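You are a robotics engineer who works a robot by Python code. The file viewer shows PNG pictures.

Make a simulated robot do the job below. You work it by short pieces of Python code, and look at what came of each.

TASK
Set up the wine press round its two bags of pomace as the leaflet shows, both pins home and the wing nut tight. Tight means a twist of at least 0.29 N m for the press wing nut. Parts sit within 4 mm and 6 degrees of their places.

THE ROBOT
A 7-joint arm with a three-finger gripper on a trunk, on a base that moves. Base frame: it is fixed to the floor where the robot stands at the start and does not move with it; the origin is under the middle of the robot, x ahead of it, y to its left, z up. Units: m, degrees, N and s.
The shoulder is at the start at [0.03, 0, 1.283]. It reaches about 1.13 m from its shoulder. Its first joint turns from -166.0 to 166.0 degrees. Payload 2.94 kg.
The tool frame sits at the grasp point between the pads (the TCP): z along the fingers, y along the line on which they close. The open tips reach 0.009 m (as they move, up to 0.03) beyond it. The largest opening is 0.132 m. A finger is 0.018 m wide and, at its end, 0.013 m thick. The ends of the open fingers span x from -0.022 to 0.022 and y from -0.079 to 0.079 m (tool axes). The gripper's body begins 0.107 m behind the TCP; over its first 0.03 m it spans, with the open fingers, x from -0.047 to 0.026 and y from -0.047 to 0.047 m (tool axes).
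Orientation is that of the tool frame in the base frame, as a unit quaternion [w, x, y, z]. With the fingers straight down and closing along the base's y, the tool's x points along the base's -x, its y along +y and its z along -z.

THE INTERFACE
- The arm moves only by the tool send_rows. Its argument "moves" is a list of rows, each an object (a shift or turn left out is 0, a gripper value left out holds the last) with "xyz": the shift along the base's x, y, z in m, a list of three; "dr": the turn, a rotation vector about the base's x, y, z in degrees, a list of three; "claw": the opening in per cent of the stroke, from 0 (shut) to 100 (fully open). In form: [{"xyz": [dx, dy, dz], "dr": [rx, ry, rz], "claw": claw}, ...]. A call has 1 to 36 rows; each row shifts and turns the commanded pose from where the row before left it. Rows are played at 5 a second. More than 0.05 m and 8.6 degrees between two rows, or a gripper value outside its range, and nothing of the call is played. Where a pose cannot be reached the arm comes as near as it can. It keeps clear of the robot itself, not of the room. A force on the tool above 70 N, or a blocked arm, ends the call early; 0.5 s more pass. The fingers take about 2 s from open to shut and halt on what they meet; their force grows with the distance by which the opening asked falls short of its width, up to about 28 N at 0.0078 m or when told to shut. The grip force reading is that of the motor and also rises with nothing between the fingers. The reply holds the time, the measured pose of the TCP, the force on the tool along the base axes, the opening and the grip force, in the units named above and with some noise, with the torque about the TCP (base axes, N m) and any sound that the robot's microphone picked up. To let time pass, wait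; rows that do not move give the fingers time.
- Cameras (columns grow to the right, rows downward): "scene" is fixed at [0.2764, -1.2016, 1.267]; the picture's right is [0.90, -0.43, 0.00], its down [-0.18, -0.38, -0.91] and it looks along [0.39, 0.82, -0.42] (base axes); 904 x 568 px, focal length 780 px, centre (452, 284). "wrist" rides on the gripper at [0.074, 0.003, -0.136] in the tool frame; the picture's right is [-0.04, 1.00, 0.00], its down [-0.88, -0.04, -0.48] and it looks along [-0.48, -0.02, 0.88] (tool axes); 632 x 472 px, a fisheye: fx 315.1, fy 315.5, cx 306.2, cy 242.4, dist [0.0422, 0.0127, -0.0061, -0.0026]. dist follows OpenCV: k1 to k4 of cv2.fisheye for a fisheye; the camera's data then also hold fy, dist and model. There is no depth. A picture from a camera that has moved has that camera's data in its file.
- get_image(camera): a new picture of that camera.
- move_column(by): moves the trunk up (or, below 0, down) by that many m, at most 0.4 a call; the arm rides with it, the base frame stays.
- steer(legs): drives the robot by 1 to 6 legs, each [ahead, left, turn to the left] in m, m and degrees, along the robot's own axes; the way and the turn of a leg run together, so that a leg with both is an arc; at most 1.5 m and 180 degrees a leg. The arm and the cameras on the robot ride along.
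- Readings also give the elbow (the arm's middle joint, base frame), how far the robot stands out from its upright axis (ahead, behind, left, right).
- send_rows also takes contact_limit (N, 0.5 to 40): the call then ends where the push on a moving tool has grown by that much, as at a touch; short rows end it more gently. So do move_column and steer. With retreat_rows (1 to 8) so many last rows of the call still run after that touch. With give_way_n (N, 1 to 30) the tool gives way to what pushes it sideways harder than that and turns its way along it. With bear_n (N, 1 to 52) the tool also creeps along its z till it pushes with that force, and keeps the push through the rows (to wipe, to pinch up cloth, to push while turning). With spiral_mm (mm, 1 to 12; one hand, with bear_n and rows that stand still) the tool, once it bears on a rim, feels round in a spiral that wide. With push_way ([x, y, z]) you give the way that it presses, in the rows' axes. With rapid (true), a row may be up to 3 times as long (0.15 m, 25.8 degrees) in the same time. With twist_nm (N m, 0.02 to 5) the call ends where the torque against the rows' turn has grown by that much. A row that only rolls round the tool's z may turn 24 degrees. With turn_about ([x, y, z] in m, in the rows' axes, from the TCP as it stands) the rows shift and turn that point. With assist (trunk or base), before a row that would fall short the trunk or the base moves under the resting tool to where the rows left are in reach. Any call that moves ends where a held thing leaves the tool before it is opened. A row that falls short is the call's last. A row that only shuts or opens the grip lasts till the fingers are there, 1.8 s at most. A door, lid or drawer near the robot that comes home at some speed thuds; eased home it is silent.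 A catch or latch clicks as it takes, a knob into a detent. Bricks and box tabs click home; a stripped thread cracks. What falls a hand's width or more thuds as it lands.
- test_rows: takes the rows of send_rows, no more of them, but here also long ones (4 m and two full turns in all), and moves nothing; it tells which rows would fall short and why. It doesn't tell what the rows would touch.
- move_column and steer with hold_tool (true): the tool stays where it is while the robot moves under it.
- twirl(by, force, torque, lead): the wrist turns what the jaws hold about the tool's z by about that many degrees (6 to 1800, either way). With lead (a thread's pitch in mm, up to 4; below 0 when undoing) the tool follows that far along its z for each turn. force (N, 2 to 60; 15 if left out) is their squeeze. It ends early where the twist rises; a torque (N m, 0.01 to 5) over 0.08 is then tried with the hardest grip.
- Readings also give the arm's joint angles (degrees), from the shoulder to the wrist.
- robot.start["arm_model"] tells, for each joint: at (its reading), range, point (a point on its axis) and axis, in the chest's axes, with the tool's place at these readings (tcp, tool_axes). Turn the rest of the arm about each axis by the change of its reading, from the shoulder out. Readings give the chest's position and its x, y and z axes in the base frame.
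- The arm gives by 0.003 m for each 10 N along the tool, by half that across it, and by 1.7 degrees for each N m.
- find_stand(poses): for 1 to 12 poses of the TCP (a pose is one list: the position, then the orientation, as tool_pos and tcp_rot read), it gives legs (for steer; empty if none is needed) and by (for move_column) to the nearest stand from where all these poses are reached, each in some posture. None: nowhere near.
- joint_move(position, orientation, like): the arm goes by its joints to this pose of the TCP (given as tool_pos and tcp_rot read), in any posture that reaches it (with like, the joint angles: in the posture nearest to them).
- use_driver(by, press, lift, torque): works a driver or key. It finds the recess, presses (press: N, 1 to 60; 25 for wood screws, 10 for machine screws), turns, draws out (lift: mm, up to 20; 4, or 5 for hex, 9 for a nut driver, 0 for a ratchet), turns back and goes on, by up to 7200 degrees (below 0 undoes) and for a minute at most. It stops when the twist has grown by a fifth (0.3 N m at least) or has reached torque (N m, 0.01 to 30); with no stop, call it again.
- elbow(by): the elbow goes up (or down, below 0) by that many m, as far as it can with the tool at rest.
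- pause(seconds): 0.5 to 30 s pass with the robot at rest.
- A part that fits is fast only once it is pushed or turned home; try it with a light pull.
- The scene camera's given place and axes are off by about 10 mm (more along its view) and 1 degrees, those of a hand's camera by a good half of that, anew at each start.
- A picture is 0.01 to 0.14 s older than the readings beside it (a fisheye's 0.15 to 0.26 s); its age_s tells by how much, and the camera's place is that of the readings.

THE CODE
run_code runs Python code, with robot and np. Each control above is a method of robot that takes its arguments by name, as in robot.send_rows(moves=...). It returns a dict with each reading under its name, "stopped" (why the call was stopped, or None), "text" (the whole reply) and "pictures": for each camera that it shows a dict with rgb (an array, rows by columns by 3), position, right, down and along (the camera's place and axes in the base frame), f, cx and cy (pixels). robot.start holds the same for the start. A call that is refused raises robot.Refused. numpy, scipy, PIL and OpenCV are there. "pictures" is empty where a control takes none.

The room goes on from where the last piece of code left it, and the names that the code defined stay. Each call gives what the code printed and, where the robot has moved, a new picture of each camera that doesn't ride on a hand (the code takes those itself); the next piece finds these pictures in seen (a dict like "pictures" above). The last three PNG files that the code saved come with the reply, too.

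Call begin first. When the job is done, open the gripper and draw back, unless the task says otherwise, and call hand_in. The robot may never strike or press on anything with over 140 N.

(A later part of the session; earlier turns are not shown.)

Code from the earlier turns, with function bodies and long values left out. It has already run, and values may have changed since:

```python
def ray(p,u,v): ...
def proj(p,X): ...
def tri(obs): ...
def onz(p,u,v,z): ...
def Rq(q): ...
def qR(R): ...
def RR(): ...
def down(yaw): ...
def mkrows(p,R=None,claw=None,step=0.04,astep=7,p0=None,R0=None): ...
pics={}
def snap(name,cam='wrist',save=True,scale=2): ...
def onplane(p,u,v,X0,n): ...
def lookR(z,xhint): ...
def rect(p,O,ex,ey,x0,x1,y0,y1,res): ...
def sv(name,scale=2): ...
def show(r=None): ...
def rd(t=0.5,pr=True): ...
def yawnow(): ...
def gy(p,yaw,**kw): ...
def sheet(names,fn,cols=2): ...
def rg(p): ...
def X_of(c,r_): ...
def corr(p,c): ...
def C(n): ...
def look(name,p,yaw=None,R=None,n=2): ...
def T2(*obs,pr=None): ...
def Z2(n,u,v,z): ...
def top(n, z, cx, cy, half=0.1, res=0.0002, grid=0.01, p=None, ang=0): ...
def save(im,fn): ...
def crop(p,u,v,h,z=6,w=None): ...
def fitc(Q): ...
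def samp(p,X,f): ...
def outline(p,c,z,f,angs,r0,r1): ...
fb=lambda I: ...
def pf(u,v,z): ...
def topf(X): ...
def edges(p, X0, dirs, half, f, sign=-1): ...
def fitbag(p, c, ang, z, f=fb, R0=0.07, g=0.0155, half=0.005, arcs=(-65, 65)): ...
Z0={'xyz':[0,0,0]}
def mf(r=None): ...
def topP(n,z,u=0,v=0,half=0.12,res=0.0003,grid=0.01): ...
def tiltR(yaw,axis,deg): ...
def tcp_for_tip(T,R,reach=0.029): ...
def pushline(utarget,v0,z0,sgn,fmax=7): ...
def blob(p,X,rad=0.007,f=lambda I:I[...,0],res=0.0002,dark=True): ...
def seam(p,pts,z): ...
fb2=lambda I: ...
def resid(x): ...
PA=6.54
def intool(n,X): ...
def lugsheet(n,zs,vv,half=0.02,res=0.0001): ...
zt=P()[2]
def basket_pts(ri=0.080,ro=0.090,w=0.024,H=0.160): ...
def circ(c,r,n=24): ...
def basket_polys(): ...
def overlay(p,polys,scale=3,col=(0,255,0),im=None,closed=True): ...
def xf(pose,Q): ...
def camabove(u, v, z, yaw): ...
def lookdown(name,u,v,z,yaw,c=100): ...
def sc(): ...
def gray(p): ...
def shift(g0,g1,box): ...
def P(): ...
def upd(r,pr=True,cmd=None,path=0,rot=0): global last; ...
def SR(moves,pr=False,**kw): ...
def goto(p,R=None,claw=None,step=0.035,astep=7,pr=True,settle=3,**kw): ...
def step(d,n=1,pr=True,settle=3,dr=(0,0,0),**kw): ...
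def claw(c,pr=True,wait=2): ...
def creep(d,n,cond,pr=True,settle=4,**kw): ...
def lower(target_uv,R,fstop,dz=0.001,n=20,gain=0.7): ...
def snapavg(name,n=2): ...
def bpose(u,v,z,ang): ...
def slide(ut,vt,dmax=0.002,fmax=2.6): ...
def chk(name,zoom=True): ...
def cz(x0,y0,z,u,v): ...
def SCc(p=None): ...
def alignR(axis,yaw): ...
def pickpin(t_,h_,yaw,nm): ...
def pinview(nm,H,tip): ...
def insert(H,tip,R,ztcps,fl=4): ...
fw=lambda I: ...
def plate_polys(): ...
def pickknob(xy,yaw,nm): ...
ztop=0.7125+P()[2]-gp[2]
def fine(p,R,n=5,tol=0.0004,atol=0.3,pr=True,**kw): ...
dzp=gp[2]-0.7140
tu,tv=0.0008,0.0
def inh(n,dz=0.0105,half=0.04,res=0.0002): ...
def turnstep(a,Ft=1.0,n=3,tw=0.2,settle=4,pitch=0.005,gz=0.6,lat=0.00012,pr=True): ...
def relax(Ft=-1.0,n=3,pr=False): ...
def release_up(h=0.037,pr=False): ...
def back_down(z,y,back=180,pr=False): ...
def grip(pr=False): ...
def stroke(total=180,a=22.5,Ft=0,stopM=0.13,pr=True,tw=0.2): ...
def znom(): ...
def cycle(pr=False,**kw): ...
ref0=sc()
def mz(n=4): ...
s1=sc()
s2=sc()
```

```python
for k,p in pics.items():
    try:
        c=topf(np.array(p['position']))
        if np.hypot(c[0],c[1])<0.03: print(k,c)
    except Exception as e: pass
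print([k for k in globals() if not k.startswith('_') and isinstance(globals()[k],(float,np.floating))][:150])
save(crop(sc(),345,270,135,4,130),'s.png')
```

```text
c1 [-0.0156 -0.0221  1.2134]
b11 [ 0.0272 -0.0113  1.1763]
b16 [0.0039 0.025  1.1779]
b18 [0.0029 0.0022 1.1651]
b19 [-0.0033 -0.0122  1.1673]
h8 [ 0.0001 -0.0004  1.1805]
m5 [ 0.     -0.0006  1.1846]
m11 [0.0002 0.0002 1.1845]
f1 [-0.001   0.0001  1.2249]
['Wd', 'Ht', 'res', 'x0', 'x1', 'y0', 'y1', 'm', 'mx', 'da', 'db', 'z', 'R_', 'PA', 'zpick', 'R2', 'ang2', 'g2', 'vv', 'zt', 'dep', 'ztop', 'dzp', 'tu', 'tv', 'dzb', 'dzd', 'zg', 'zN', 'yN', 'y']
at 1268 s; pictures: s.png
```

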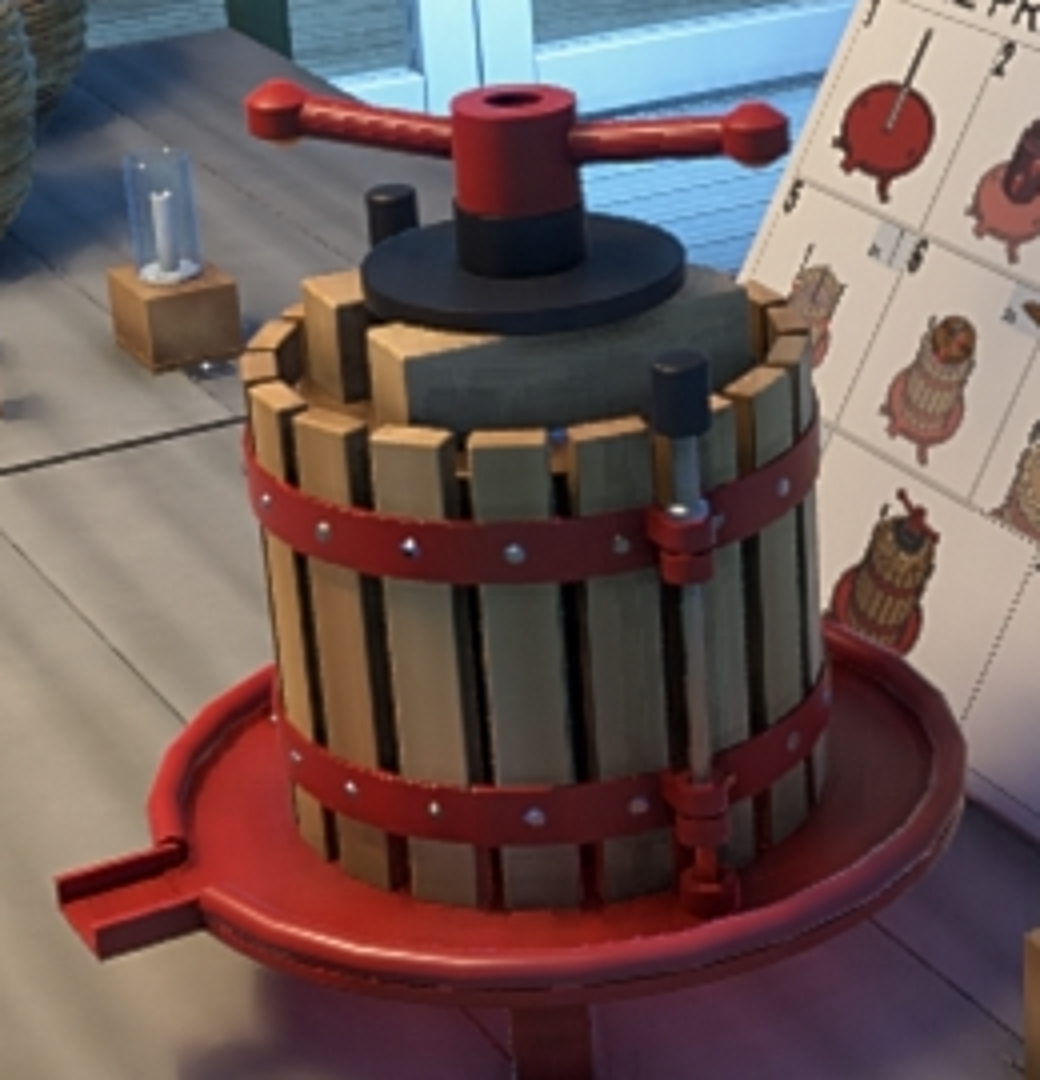

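```python
print(zt,ztop,dzp,tu,tv)
lookdown('f2',0,0,1.07,PA+180-5,100) if False else None
zp=0.90
save(np.hstack([topP(n,zp,0,0,0.09,0.0003,0.01) for n in ['m5','m11','f1']]),'t.png')
```

```text
0.9304 0.7205170017707535 0.03860639061376259 0.0008 0.0
at 1268 s; pictures: t.png
```

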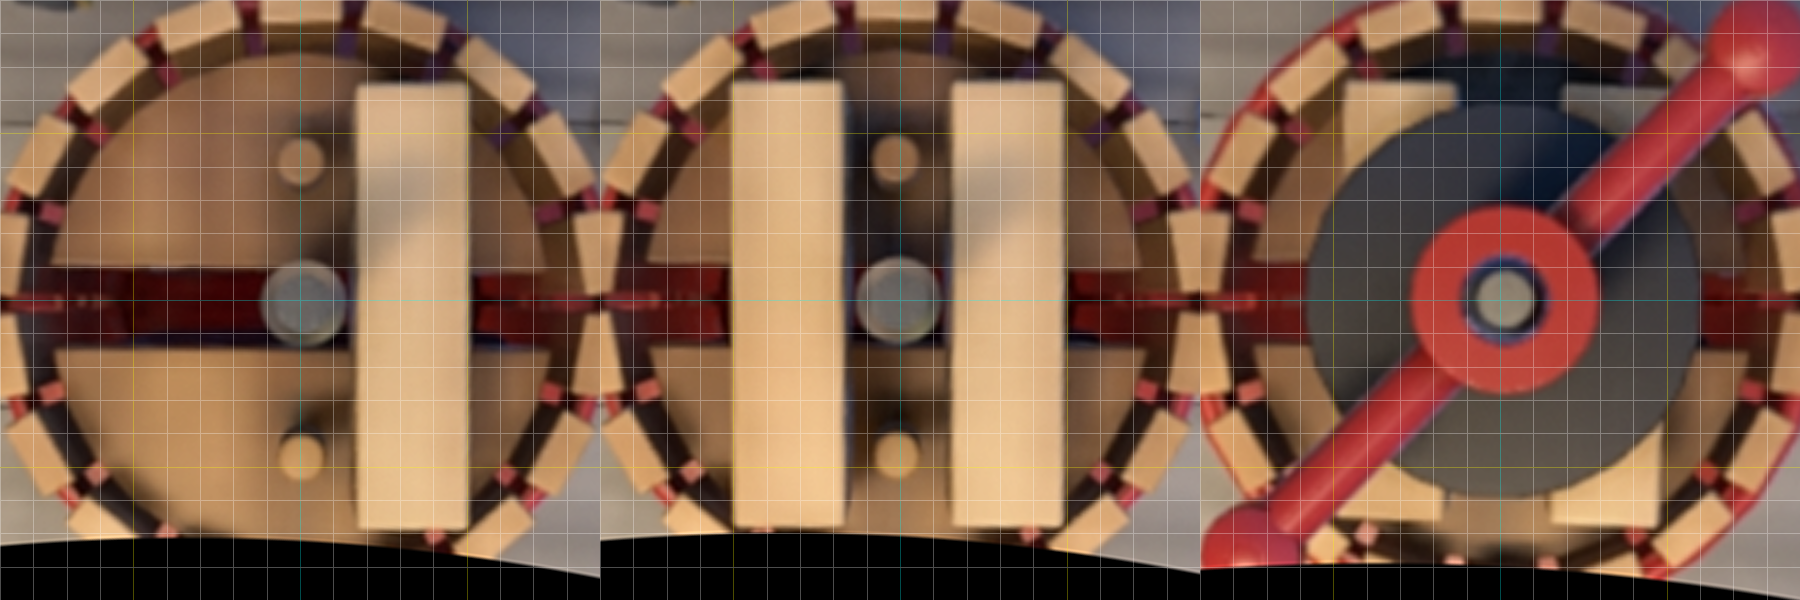

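```python
goto(P()+np.array([0,0,0.08]),down(PA),step=0.03,pr=False)
goto([0.60,-0.56,1.18],down(0),step=0.03)
rd(3)
s3=sc()
save(np.hstack([np.array(crop(s2,345,270,135,3,130)),np.array(crop(s3,345,270,135,3,130))]),'s.png')
snapavg('end',1);sv('end')
```

```text
t 1272.6 pos [0.6009, -0.5634, 1.1772] z [ 0.002 -0.002 -1.   ] yaw 0.2 F [0.0, 0.2, -0.8] M [0.01, -0.01, 0.02] w 0.1321 gf 0.1 j7 -21.5 stop None
    ['mean force: [-0.08, -0.52, 0.02]']
t 1275.6 pos [0.601, -0.5634, 1.1772] z [ 0.002  0.    -1.   ] yaw 0.2 F [-0.2, 0.3, -1.0] M [0.02, -0.01, -0.01] w 0.1321 gf 0.1 j7 -21.5 stop None
    ['mean force: [0.04, -0.16, -0.05]']
at 1276 s; pictures: scene, s.png, end.png
```

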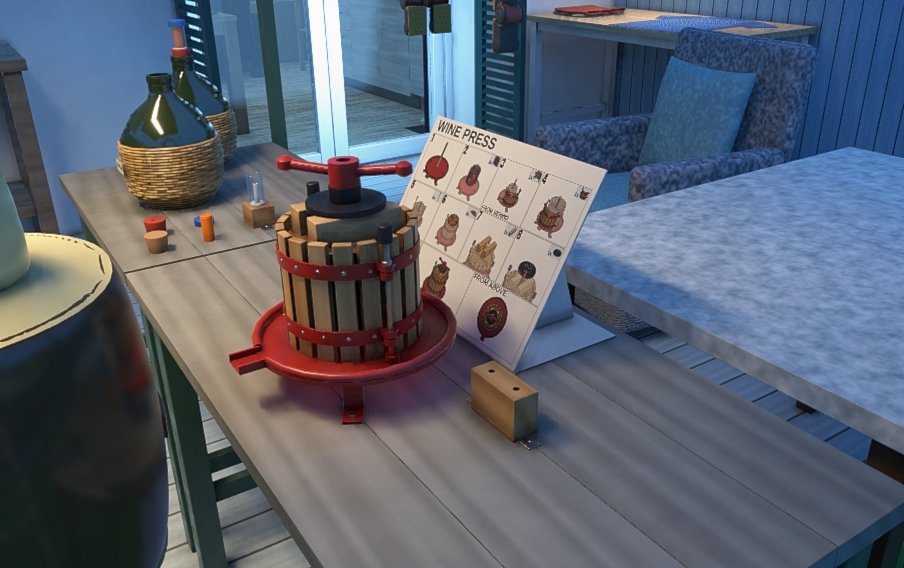

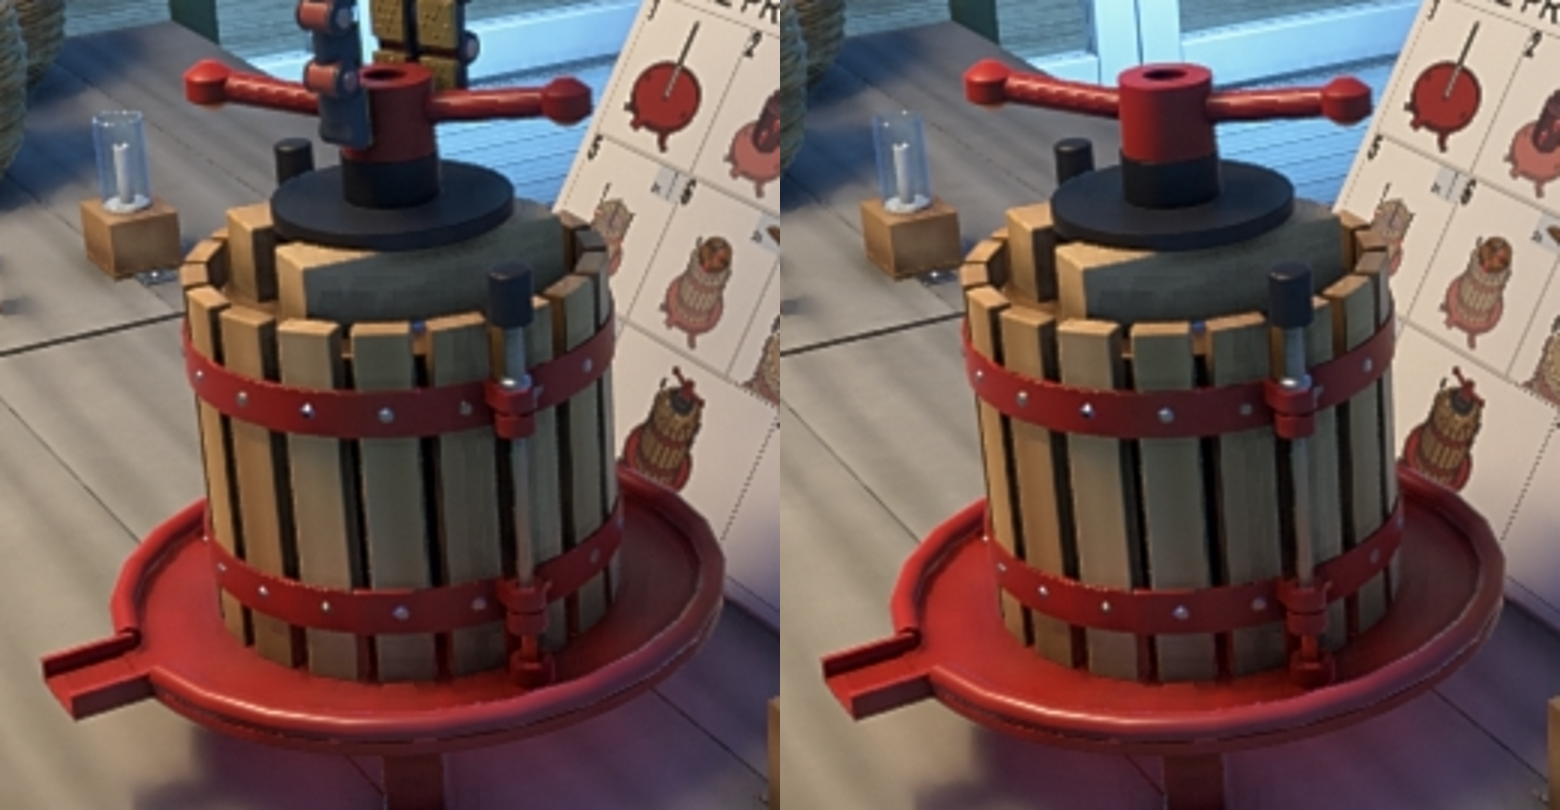

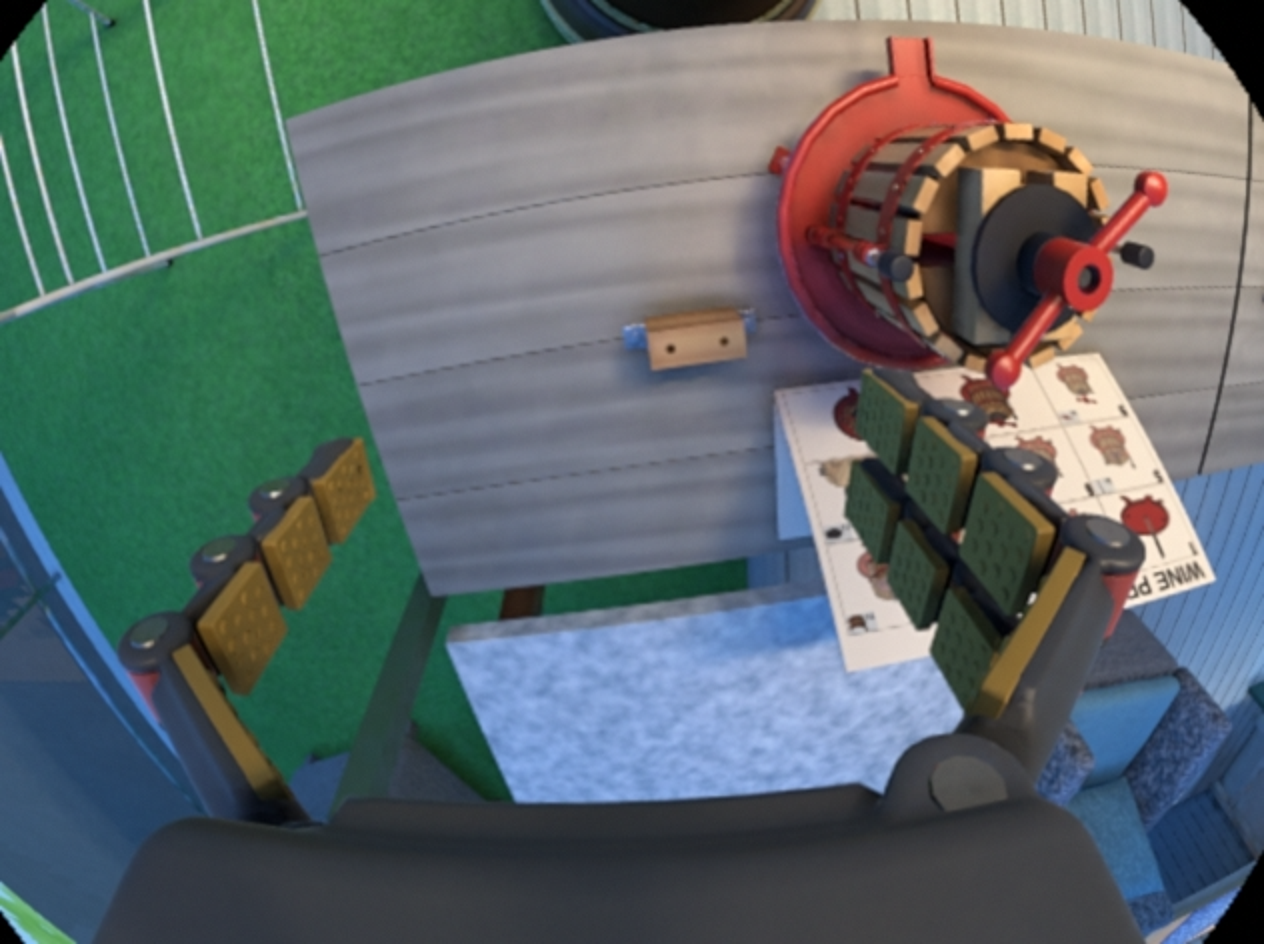

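Request:
hand_in()

```text
Handed in.
```

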